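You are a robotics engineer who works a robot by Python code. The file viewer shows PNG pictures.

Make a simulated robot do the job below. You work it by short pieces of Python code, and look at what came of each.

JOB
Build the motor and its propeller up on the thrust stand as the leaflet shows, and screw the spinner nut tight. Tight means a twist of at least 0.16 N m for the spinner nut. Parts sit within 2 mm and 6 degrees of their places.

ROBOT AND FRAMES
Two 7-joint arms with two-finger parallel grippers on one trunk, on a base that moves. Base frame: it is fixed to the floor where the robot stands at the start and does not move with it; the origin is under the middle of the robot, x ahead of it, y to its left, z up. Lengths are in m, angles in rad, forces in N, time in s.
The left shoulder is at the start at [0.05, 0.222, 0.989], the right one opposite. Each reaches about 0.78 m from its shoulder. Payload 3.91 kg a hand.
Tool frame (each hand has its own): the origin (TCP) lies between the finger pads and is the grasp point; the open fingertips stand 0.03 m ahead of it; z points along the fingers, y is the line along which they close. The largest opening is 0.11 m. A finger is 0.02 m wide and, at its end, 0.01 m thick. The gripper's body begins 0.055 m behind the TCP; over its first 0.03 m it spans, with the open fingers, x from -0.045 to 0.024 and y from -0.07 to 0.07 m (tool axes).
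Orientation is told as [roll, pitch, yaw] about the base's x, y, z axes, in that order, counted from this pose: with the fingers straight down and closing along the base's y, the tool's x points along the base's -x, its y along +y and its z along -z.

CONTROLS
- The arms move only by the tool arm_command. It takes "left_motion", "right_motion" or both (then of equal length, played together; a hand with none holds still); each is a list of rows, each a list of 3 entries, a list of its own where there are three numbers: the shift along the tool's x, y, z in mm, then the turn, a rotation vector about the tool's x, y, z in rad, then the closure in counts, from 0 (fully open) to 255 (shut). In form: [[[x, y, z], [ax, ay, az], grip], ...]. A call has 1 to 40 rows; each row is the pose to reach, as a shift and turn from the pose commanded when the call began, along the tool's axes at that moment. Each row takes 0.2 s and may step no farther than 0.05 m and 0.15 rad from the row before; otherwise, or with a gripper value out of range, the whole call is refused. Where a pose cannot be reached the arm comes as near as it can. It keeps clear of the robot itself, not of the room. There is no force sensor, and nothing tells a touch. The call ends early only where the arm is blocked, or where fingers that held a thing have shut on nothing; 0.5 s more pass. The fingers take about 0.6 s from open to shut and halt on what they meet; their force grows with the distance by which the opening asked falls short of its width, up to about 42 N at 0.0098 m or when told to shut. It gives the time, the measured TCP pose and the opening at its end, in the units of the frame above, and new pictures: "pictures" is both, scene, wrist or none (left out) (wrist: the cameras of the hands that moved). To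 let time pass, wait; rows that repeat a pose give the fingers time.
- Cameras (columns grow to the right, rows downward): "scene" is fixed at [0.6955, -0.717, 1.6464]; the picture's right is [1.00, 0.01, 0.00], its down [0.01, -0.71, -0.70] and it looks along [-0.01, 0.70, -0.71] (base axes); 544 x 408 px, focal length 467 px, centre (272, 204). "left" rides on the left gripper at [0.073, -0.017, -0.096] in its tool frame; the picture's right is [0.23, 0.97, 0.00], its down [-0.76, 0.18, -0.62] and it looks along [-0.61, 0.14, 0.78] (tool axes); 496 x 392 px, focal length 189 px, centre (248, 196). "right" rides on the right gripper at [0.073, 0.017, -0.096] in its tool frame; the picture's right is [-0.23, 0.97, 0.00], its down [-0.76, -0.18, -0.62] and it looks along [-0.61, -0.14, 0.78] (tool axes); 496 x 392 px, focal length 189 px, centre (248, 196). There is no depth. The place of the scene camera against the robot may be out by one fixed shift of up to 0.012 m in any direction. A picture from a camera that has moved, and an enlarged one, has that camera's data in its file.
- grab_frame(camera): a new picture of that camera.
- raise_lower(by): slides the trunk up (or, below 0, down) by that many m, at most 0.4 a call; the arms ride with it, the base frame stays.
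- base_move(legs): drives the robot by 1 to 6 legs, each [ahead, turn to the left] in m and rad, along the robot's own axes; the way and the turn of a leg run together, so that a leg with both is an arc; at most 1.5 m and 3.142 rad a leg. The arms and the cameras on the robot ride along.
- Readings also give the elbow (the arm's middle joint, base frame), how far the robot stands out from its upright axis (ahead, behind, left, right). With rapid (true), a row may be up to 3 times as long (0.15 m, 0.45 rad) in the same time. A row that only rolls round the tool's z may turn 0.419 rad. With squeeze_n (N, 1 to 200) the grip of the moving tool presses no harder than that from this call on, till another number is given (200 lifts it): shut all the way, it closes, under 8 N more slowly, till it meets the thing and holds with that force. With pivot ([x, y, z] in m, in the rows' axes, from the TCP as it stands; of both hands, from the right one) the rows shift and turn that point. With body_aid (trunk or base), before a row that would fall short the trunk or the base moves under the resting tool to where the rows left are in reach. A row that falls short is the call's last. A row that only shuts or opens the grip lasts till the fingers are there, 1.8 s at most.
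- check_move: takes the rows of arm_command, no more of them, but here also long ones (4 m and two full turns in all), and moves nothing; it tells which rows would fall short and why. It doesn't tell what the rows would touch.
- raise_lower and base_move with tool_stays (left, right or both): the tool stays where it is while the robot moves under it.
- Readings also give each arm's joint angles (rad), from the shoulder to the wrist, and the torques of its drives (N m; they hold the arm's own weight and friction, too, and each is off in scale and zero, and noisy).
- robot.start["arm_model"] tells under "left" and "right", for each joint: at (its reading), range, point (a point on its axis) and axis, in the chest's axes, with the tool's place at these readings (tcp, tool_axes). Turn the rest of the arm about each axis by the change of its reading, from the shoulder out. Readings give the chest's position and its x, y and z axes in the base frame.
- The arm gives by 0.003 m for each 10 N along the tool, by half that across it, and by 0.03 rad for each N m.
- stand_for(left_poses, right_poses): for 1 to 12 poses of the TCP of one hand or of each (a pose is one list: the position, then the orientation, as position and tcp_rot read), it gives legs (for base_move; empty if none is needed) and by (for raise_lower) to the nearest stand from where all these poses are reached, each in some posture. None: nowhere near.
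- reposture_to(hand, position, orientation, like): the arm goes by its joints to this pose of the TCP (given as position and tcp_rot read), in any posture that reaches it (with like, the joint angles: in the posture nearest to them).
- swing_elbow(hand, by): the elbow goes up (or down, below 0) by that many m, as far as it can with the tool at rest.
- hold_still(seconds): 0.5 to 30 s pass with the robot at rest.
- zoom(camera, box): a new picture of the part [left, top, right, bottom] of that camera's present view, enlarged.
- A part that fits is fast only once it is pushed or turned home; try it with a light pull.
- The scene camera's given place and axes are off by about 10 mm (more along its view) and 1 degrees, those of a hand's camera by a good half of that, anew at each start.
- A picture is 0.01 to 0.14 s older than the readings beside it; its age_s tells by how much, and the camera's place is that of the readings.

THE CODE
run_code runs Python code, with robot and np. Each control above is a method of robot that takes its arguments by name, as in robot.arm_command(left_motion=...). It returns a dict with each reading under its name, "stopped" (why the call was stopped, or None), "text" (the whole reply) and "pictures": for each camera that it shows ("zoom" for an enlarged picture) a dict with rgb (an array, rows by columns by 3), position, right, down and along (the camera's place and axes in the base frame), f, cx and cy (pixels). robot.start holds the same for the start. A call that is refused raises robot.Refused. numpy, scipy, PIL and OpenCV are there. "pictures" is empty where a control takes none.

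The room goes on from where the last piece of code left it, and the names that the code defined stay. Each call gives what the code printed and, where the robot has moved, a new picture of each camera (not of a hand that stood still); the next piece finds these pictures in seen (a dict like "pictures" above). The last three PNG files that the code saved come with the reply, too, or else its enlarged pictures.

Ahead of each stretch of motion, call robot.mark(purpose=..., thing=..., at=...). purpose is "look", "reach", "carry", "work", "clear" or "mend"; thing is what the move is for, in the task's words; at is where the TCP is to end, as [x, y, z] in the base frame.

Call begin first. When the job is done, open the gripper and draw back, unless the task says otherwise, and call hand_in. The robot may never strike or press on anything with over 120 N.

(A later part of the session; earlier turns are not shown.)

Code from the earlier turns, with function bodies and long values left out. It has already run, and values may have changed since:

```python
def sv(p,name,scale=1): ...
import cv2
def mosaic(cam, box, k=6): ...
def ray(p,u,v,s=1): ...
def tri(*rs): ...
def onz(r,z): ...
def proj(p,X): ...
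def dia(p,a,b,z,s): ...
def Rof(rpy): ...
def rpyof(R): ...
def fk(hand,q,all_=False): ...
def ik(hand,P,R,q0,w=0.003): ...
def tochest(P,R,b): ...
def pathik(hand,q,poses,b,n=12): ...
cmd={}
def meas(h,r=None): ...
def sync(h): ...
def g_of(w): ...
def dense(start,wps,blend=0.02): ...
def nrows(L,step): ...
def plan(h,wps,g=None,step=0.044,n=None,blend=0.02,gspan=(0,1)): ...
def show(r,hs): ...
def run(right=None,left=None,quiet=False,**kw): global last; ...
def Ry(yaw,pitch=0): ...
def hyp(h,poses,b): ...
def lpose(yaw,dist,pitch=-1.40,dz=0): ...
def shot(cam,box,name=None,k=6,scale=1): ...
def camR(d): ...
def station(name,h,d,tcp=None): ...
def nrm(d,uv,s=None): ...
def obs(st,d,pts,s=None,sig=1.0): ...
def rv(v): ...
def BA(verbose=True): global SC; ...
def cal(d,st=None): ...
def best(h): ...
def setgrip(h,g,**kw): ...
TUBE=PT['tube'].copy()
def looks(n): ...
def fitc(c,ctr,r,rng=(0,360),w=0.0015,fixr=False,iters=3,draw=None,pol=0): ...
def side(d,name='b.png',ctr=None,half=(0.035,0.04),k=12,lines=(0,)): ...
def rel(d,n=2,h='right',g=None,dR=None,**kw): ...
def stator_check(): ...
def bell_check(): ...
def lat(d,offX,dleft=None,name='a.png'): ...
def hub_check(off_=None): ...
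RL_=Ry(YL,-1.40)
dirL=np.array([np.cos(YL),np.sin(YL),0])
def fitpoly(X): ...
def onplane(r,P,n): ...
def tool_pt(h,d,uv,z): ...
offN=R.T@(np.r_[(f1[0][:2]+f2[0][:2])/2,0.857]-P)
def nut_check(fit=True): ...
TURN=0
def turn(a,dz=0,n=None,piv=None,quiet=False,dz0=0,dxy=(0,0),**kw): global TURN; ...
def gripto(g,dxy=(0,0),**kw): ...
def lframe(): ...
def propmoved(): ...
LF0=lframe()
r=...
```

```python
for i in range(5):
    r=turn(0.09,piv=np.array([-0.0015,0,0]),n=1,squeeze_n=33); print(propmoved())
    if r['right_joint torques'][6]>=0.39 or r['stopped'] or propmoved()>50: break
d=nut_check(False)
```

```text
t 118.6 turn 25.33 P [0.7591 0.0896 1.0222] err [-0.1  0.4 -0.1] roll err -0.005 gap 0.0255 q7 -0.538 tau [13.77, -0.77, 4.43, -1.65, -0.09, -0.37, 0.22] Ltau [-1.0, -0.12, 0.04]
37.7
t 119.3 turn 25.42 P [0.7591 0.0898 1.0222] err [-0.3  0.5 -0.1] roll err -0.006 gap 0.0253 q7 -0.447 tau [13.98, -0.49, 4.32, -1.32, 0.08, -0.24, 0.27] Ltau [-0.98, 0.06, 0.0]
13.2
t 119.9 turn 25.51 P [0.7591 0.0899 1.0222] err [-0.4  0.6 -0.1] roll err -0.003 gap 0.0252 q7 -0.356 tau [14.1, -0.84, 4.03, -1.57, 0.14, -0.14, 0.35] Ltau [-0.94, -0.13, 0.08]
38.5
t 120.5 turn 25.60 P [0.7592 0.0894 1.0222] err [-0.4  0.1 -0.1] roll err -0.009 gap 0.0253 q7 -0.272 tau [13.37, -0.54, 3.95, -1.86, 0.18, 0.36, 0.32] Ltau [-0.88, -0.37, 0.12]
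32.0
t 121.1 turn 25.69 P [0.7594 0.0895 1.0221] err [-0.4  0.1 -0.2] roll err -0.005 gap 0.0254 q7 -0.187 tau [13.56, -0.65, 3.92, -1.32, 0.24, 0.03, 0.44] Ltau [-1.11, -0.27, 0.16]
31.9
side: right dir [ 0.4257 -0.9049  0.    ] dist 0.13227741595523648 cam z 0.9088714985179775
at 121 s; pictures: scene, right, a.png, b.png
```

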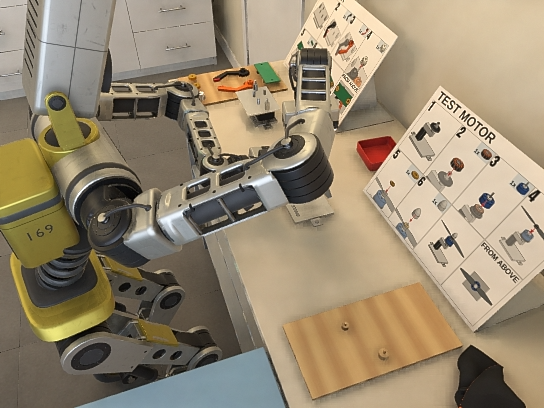

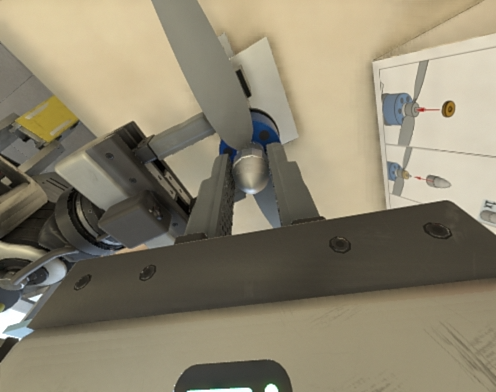

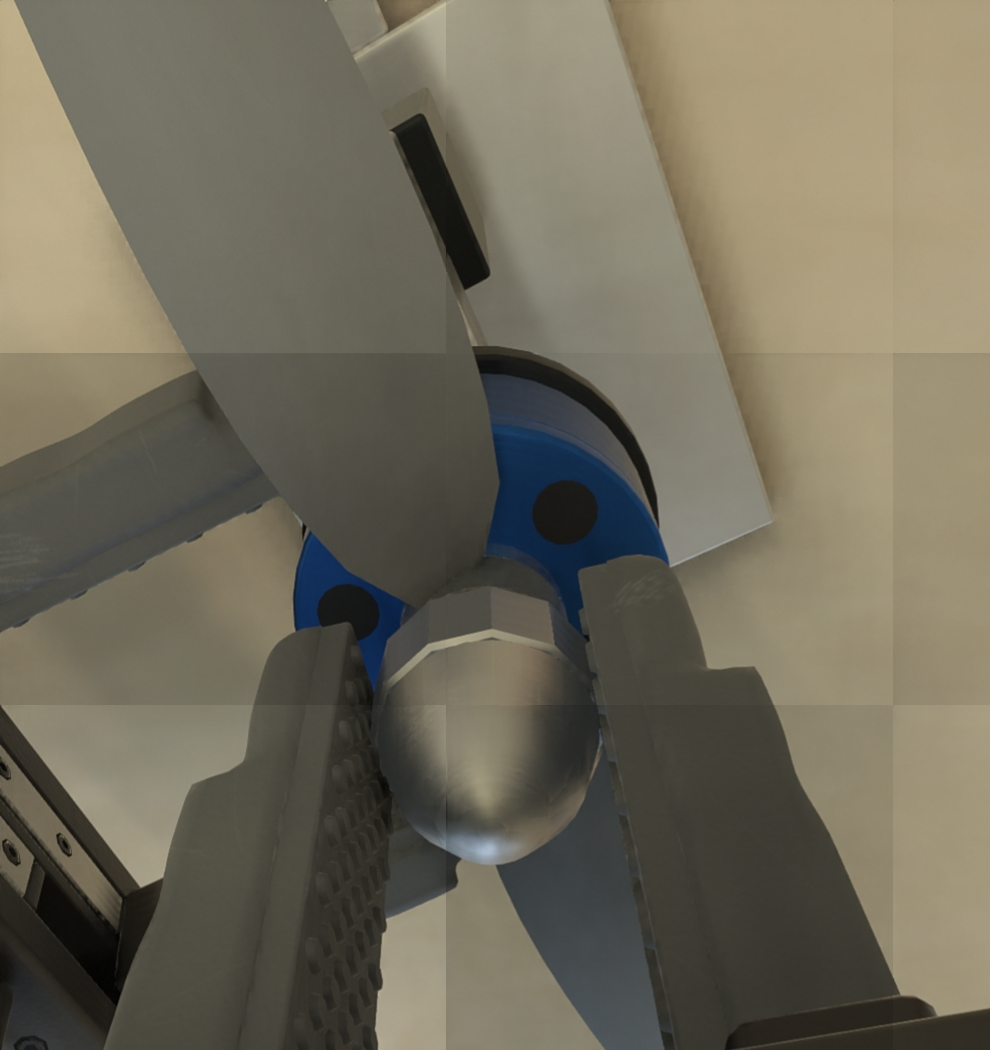

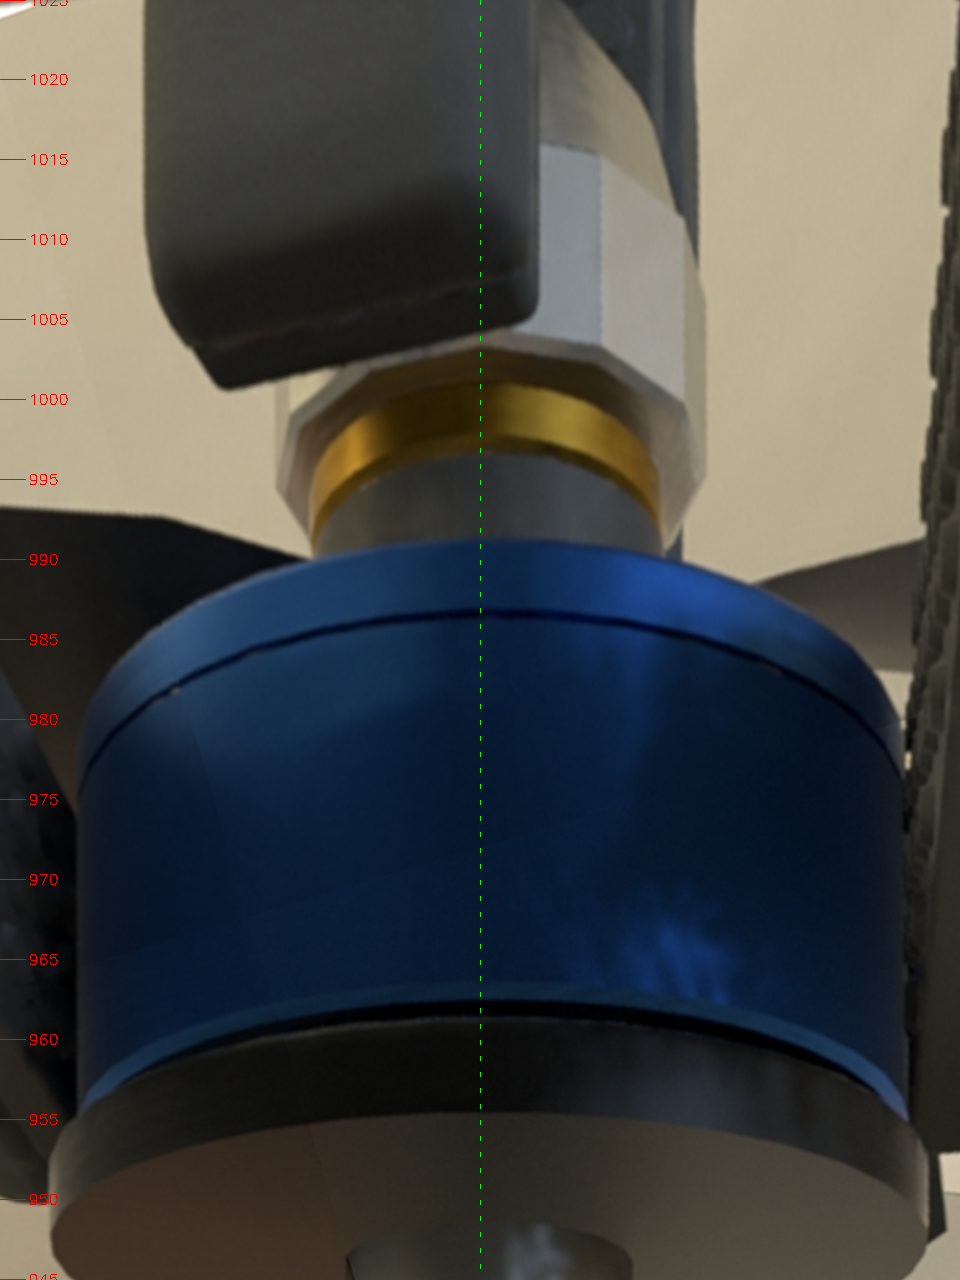

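```python
robot.mark(purpose='clear',thing='spinner nut',at=[0.74,-0.08,1.14])
gripto(g_of(0.06))
r=setgrip('left',g_of(0.076))
R20=shot('right',[120,0,335,260],'a.png',k=5)
side(shot('left',[195,130,315,250]),ctr=np.r_[TUBE[:2],0.985],half=(0.03,0.04),k=16);
L20=shot('left',[60,130,400,260],'c.png',k=4)
```

```text
gap 0.0606 tau [13.83, -0.42, 4.21, -1.58, 0.08, -0.13, 0.14]
t 122.2 stopped None
left [0.7378 0.0818 0.9676] [-0.015 -1.401  0.311] gap 0.076 err mm [ 0.1 -0.5 -1.3] 
  q [1.281, 0.023, -1.637, 1.841, -0.131, -1.545, 1.56] tau [11.09, -1.19, 4.61, 1.4, -1.01, 0.13, 0.08] elbow [0.4496, 0.2938, 1.0013]
side: right dir [ 0.4341 -0.9009  0.    ] dist 0.1320975519371945 cam z 0.9094361420206847
at 122 s; pictures: scene, right, left, a.png, b.png, c.png
```

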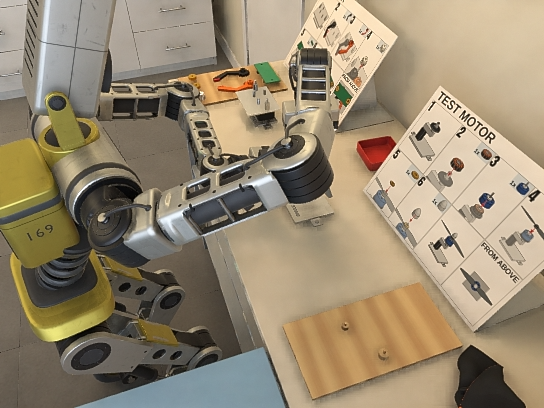

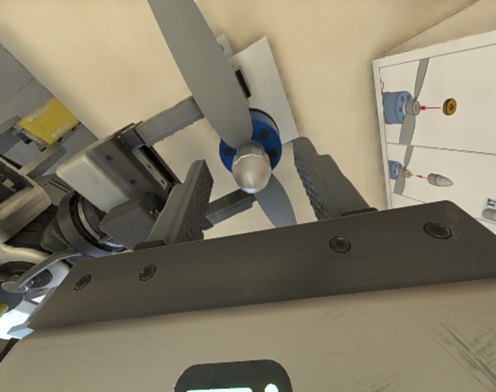

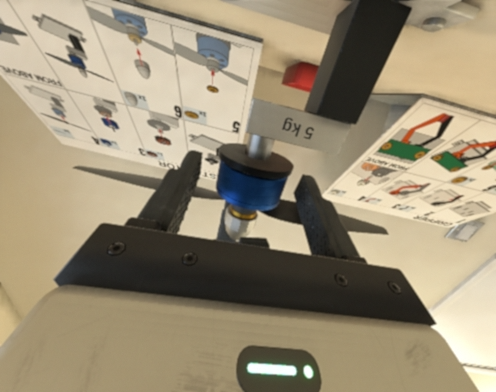

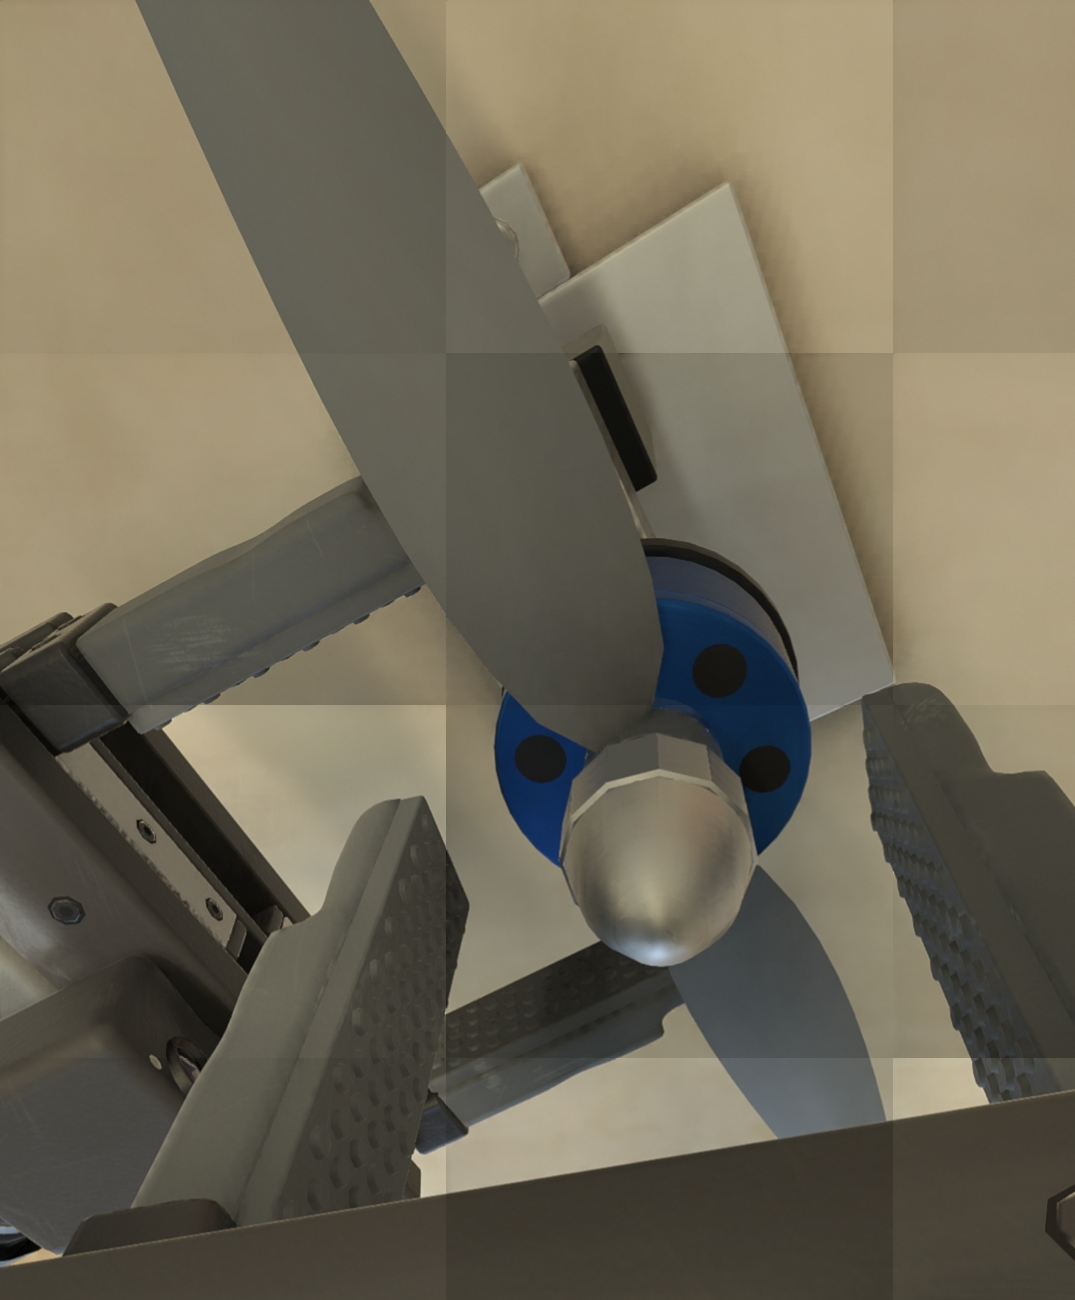

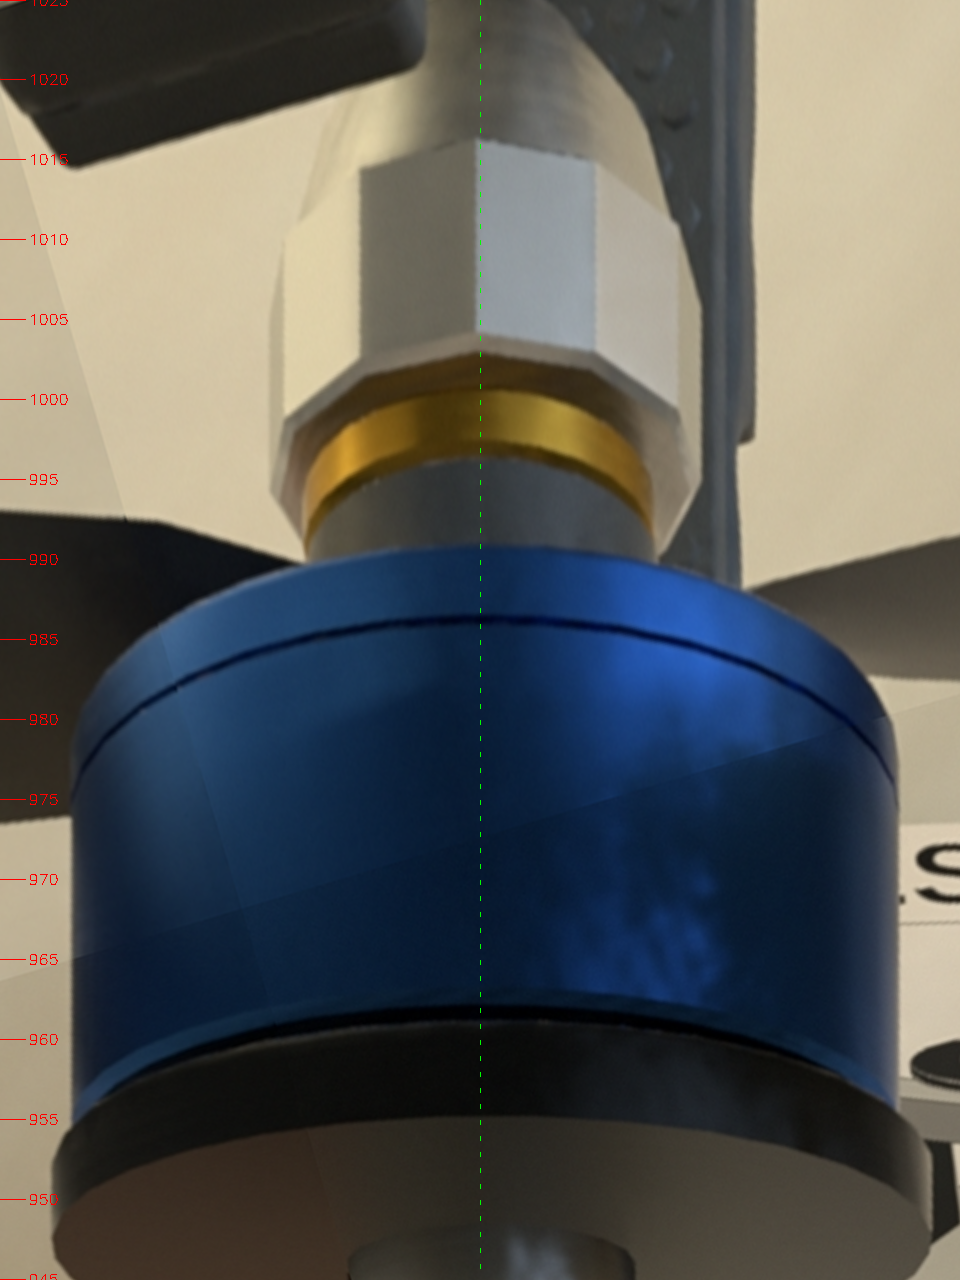

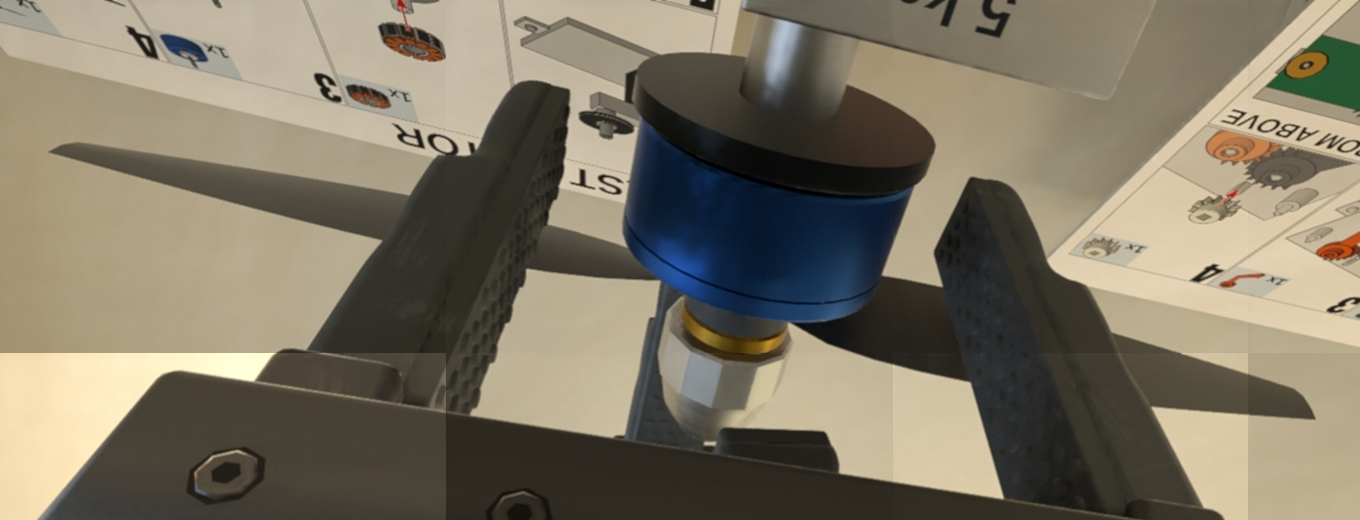

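```python
n=14
p0,R=cmd['right']
E=[0.80,-0.15,1.09]
robot.mark(purpose='clear',thing='motor and propeller',at=E)
rr=plan('right',[(p0+[0,0,0.075],R),(E,Ry(-1.0))],n=n,g=0,gspan=(0.3,0.8),blend=0.012)
AX=np.array([0.760,0.088,0.962])
ll=plan('left',[(cmd['left'][0]-dirL*0.055,RL_),lpose(-0.3,0.16,dz=0.045)],n=n,g=0,gspan=(0.4,0.9),blend=0.008)
t=robot.check_move(right_motion=rr,left_motion=ll)['text'];print(t)
if 'every row' in t:
    r=run(rr,ll)
    side(shot('left',[170,15,335,165]),ctr=np.r_[TUBE[:2],0.985],half=(0.06,0.048),k=11,lines=(0,))
    S21=shot('scene',[255,120,365,235],'c.png',scale=1.5)
    sv(mosaic('scene',[150,0,544,408],k=2.5),'a.png')
```

```text
every row is in reach
t 125.4 stopped None
right [ 0.7986 -0.1491  1.0908] [ 0.004 -0.002 -1.005] gap 0.1086 err mm [-1.4  0.9  0.8] 
  q [2.236, 1.183, -1.745, 1.751, -1.237, 1.957, -0.942] tau [8.07, -5.16, 3.88, -1.17, 0.03, -0.09, 0.11] elbow [0.6817, -0.3877, 1.1661]
left [0.611  0.1331 1.0312] [-0.004 -1.396 -0.297] gap 0.1099 err mm [ 1.6 -1.5 -3. ] 
  q [1.503, 0.789, -1.613, 2.461, 0.126, -0.799, 1.428] tau [9.76, 0.11, 4.39, -0.03, -0.64, 0.05, 0.02] elbow [0.2839, 0.4343, 1.0722]
side: right dir [-0.2195 -0.9756  0.    ] dist 0.264669306758066 cam z 0.9747844720877049
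at 125 s; pictures: scene, right, left, b.png, c.png, a.png
```

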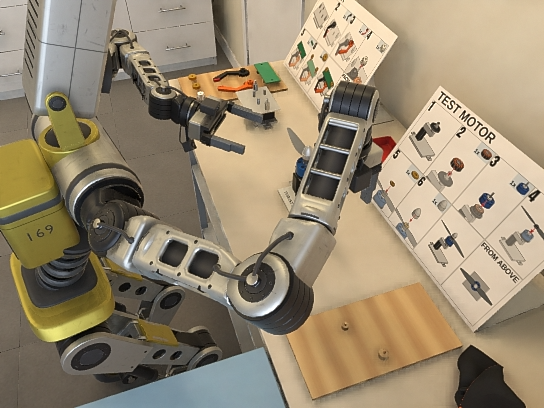

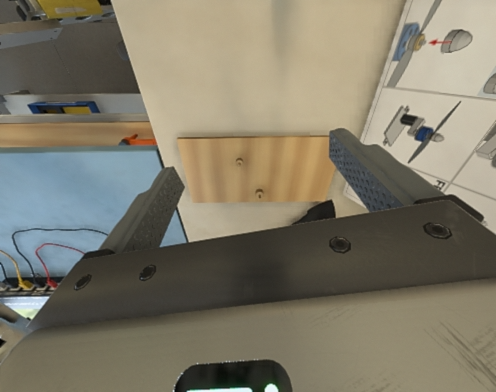

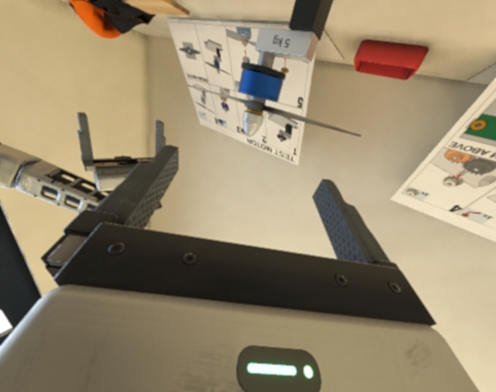

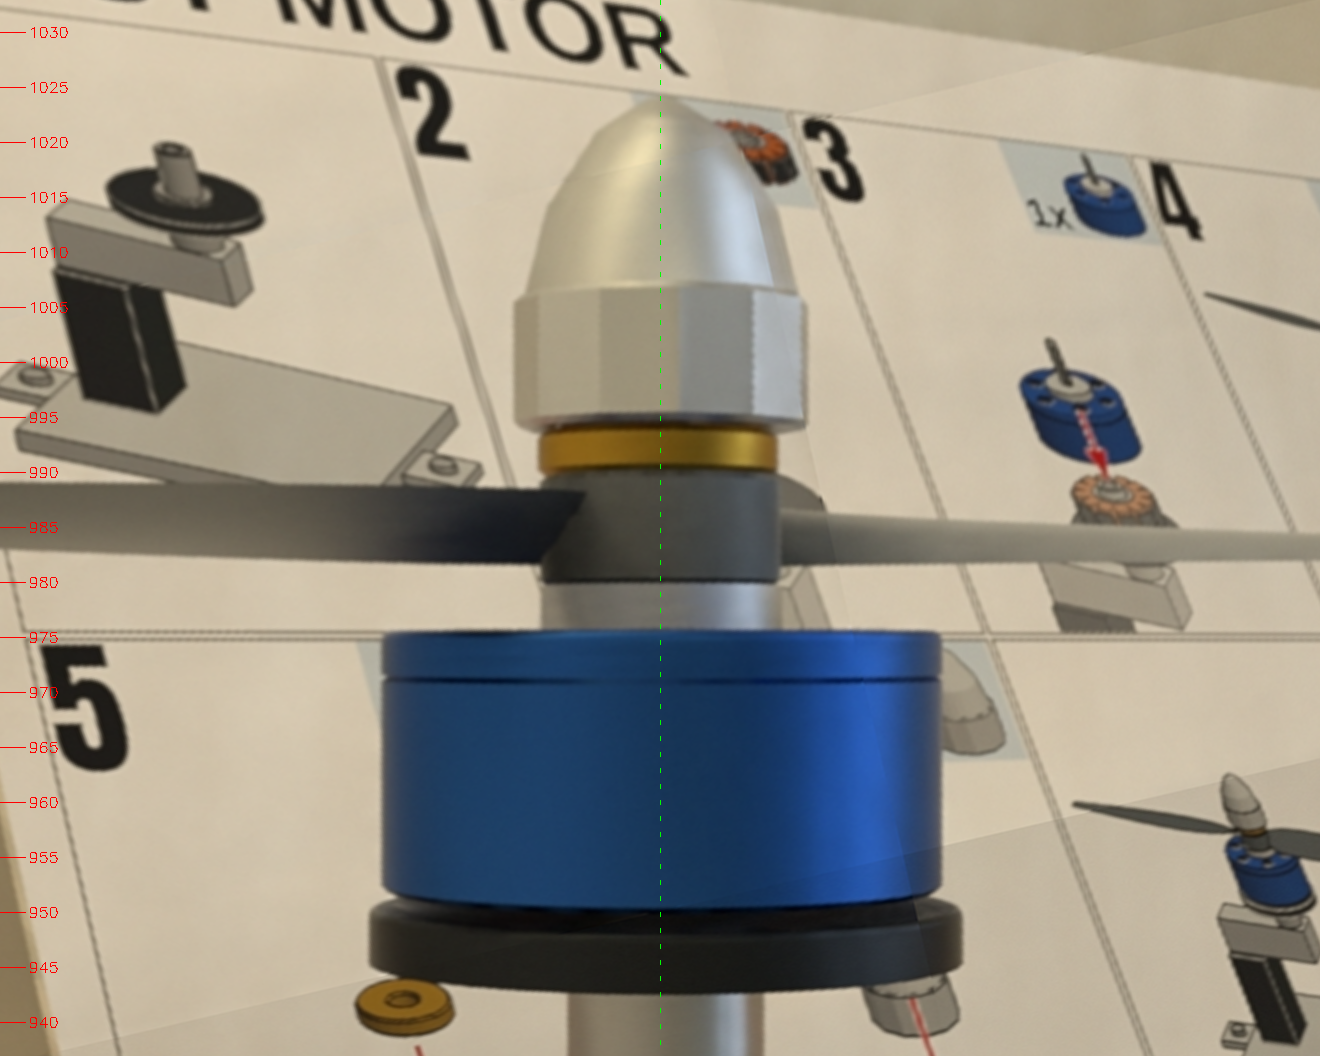

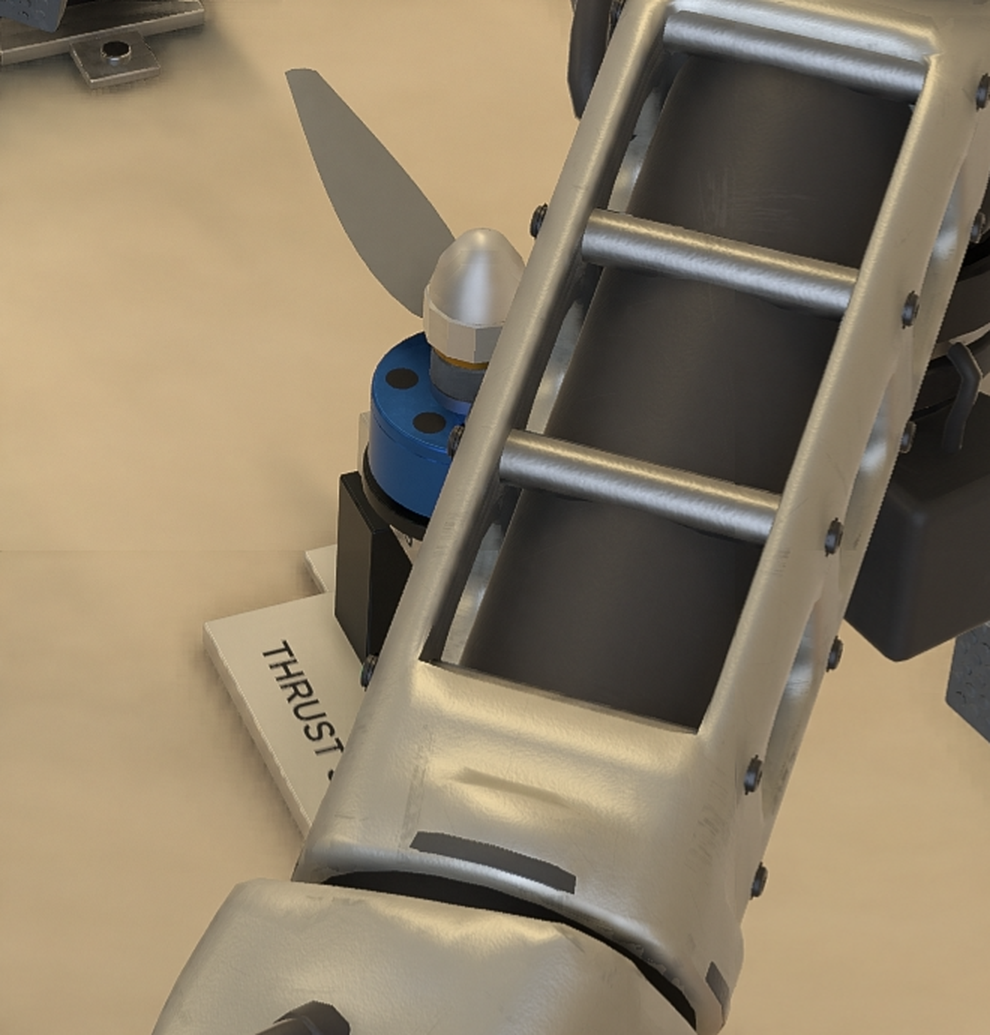

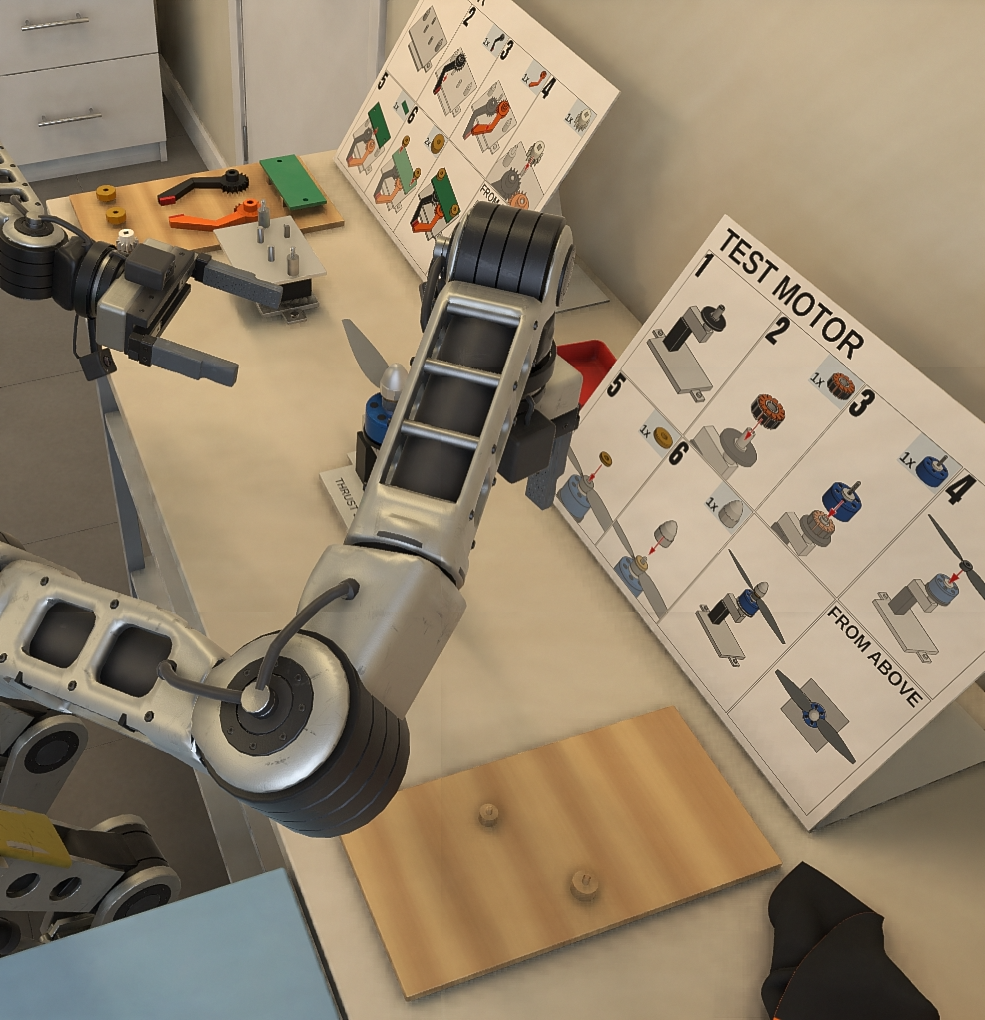

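Request:
hand_in()

```text
Handed in.
```

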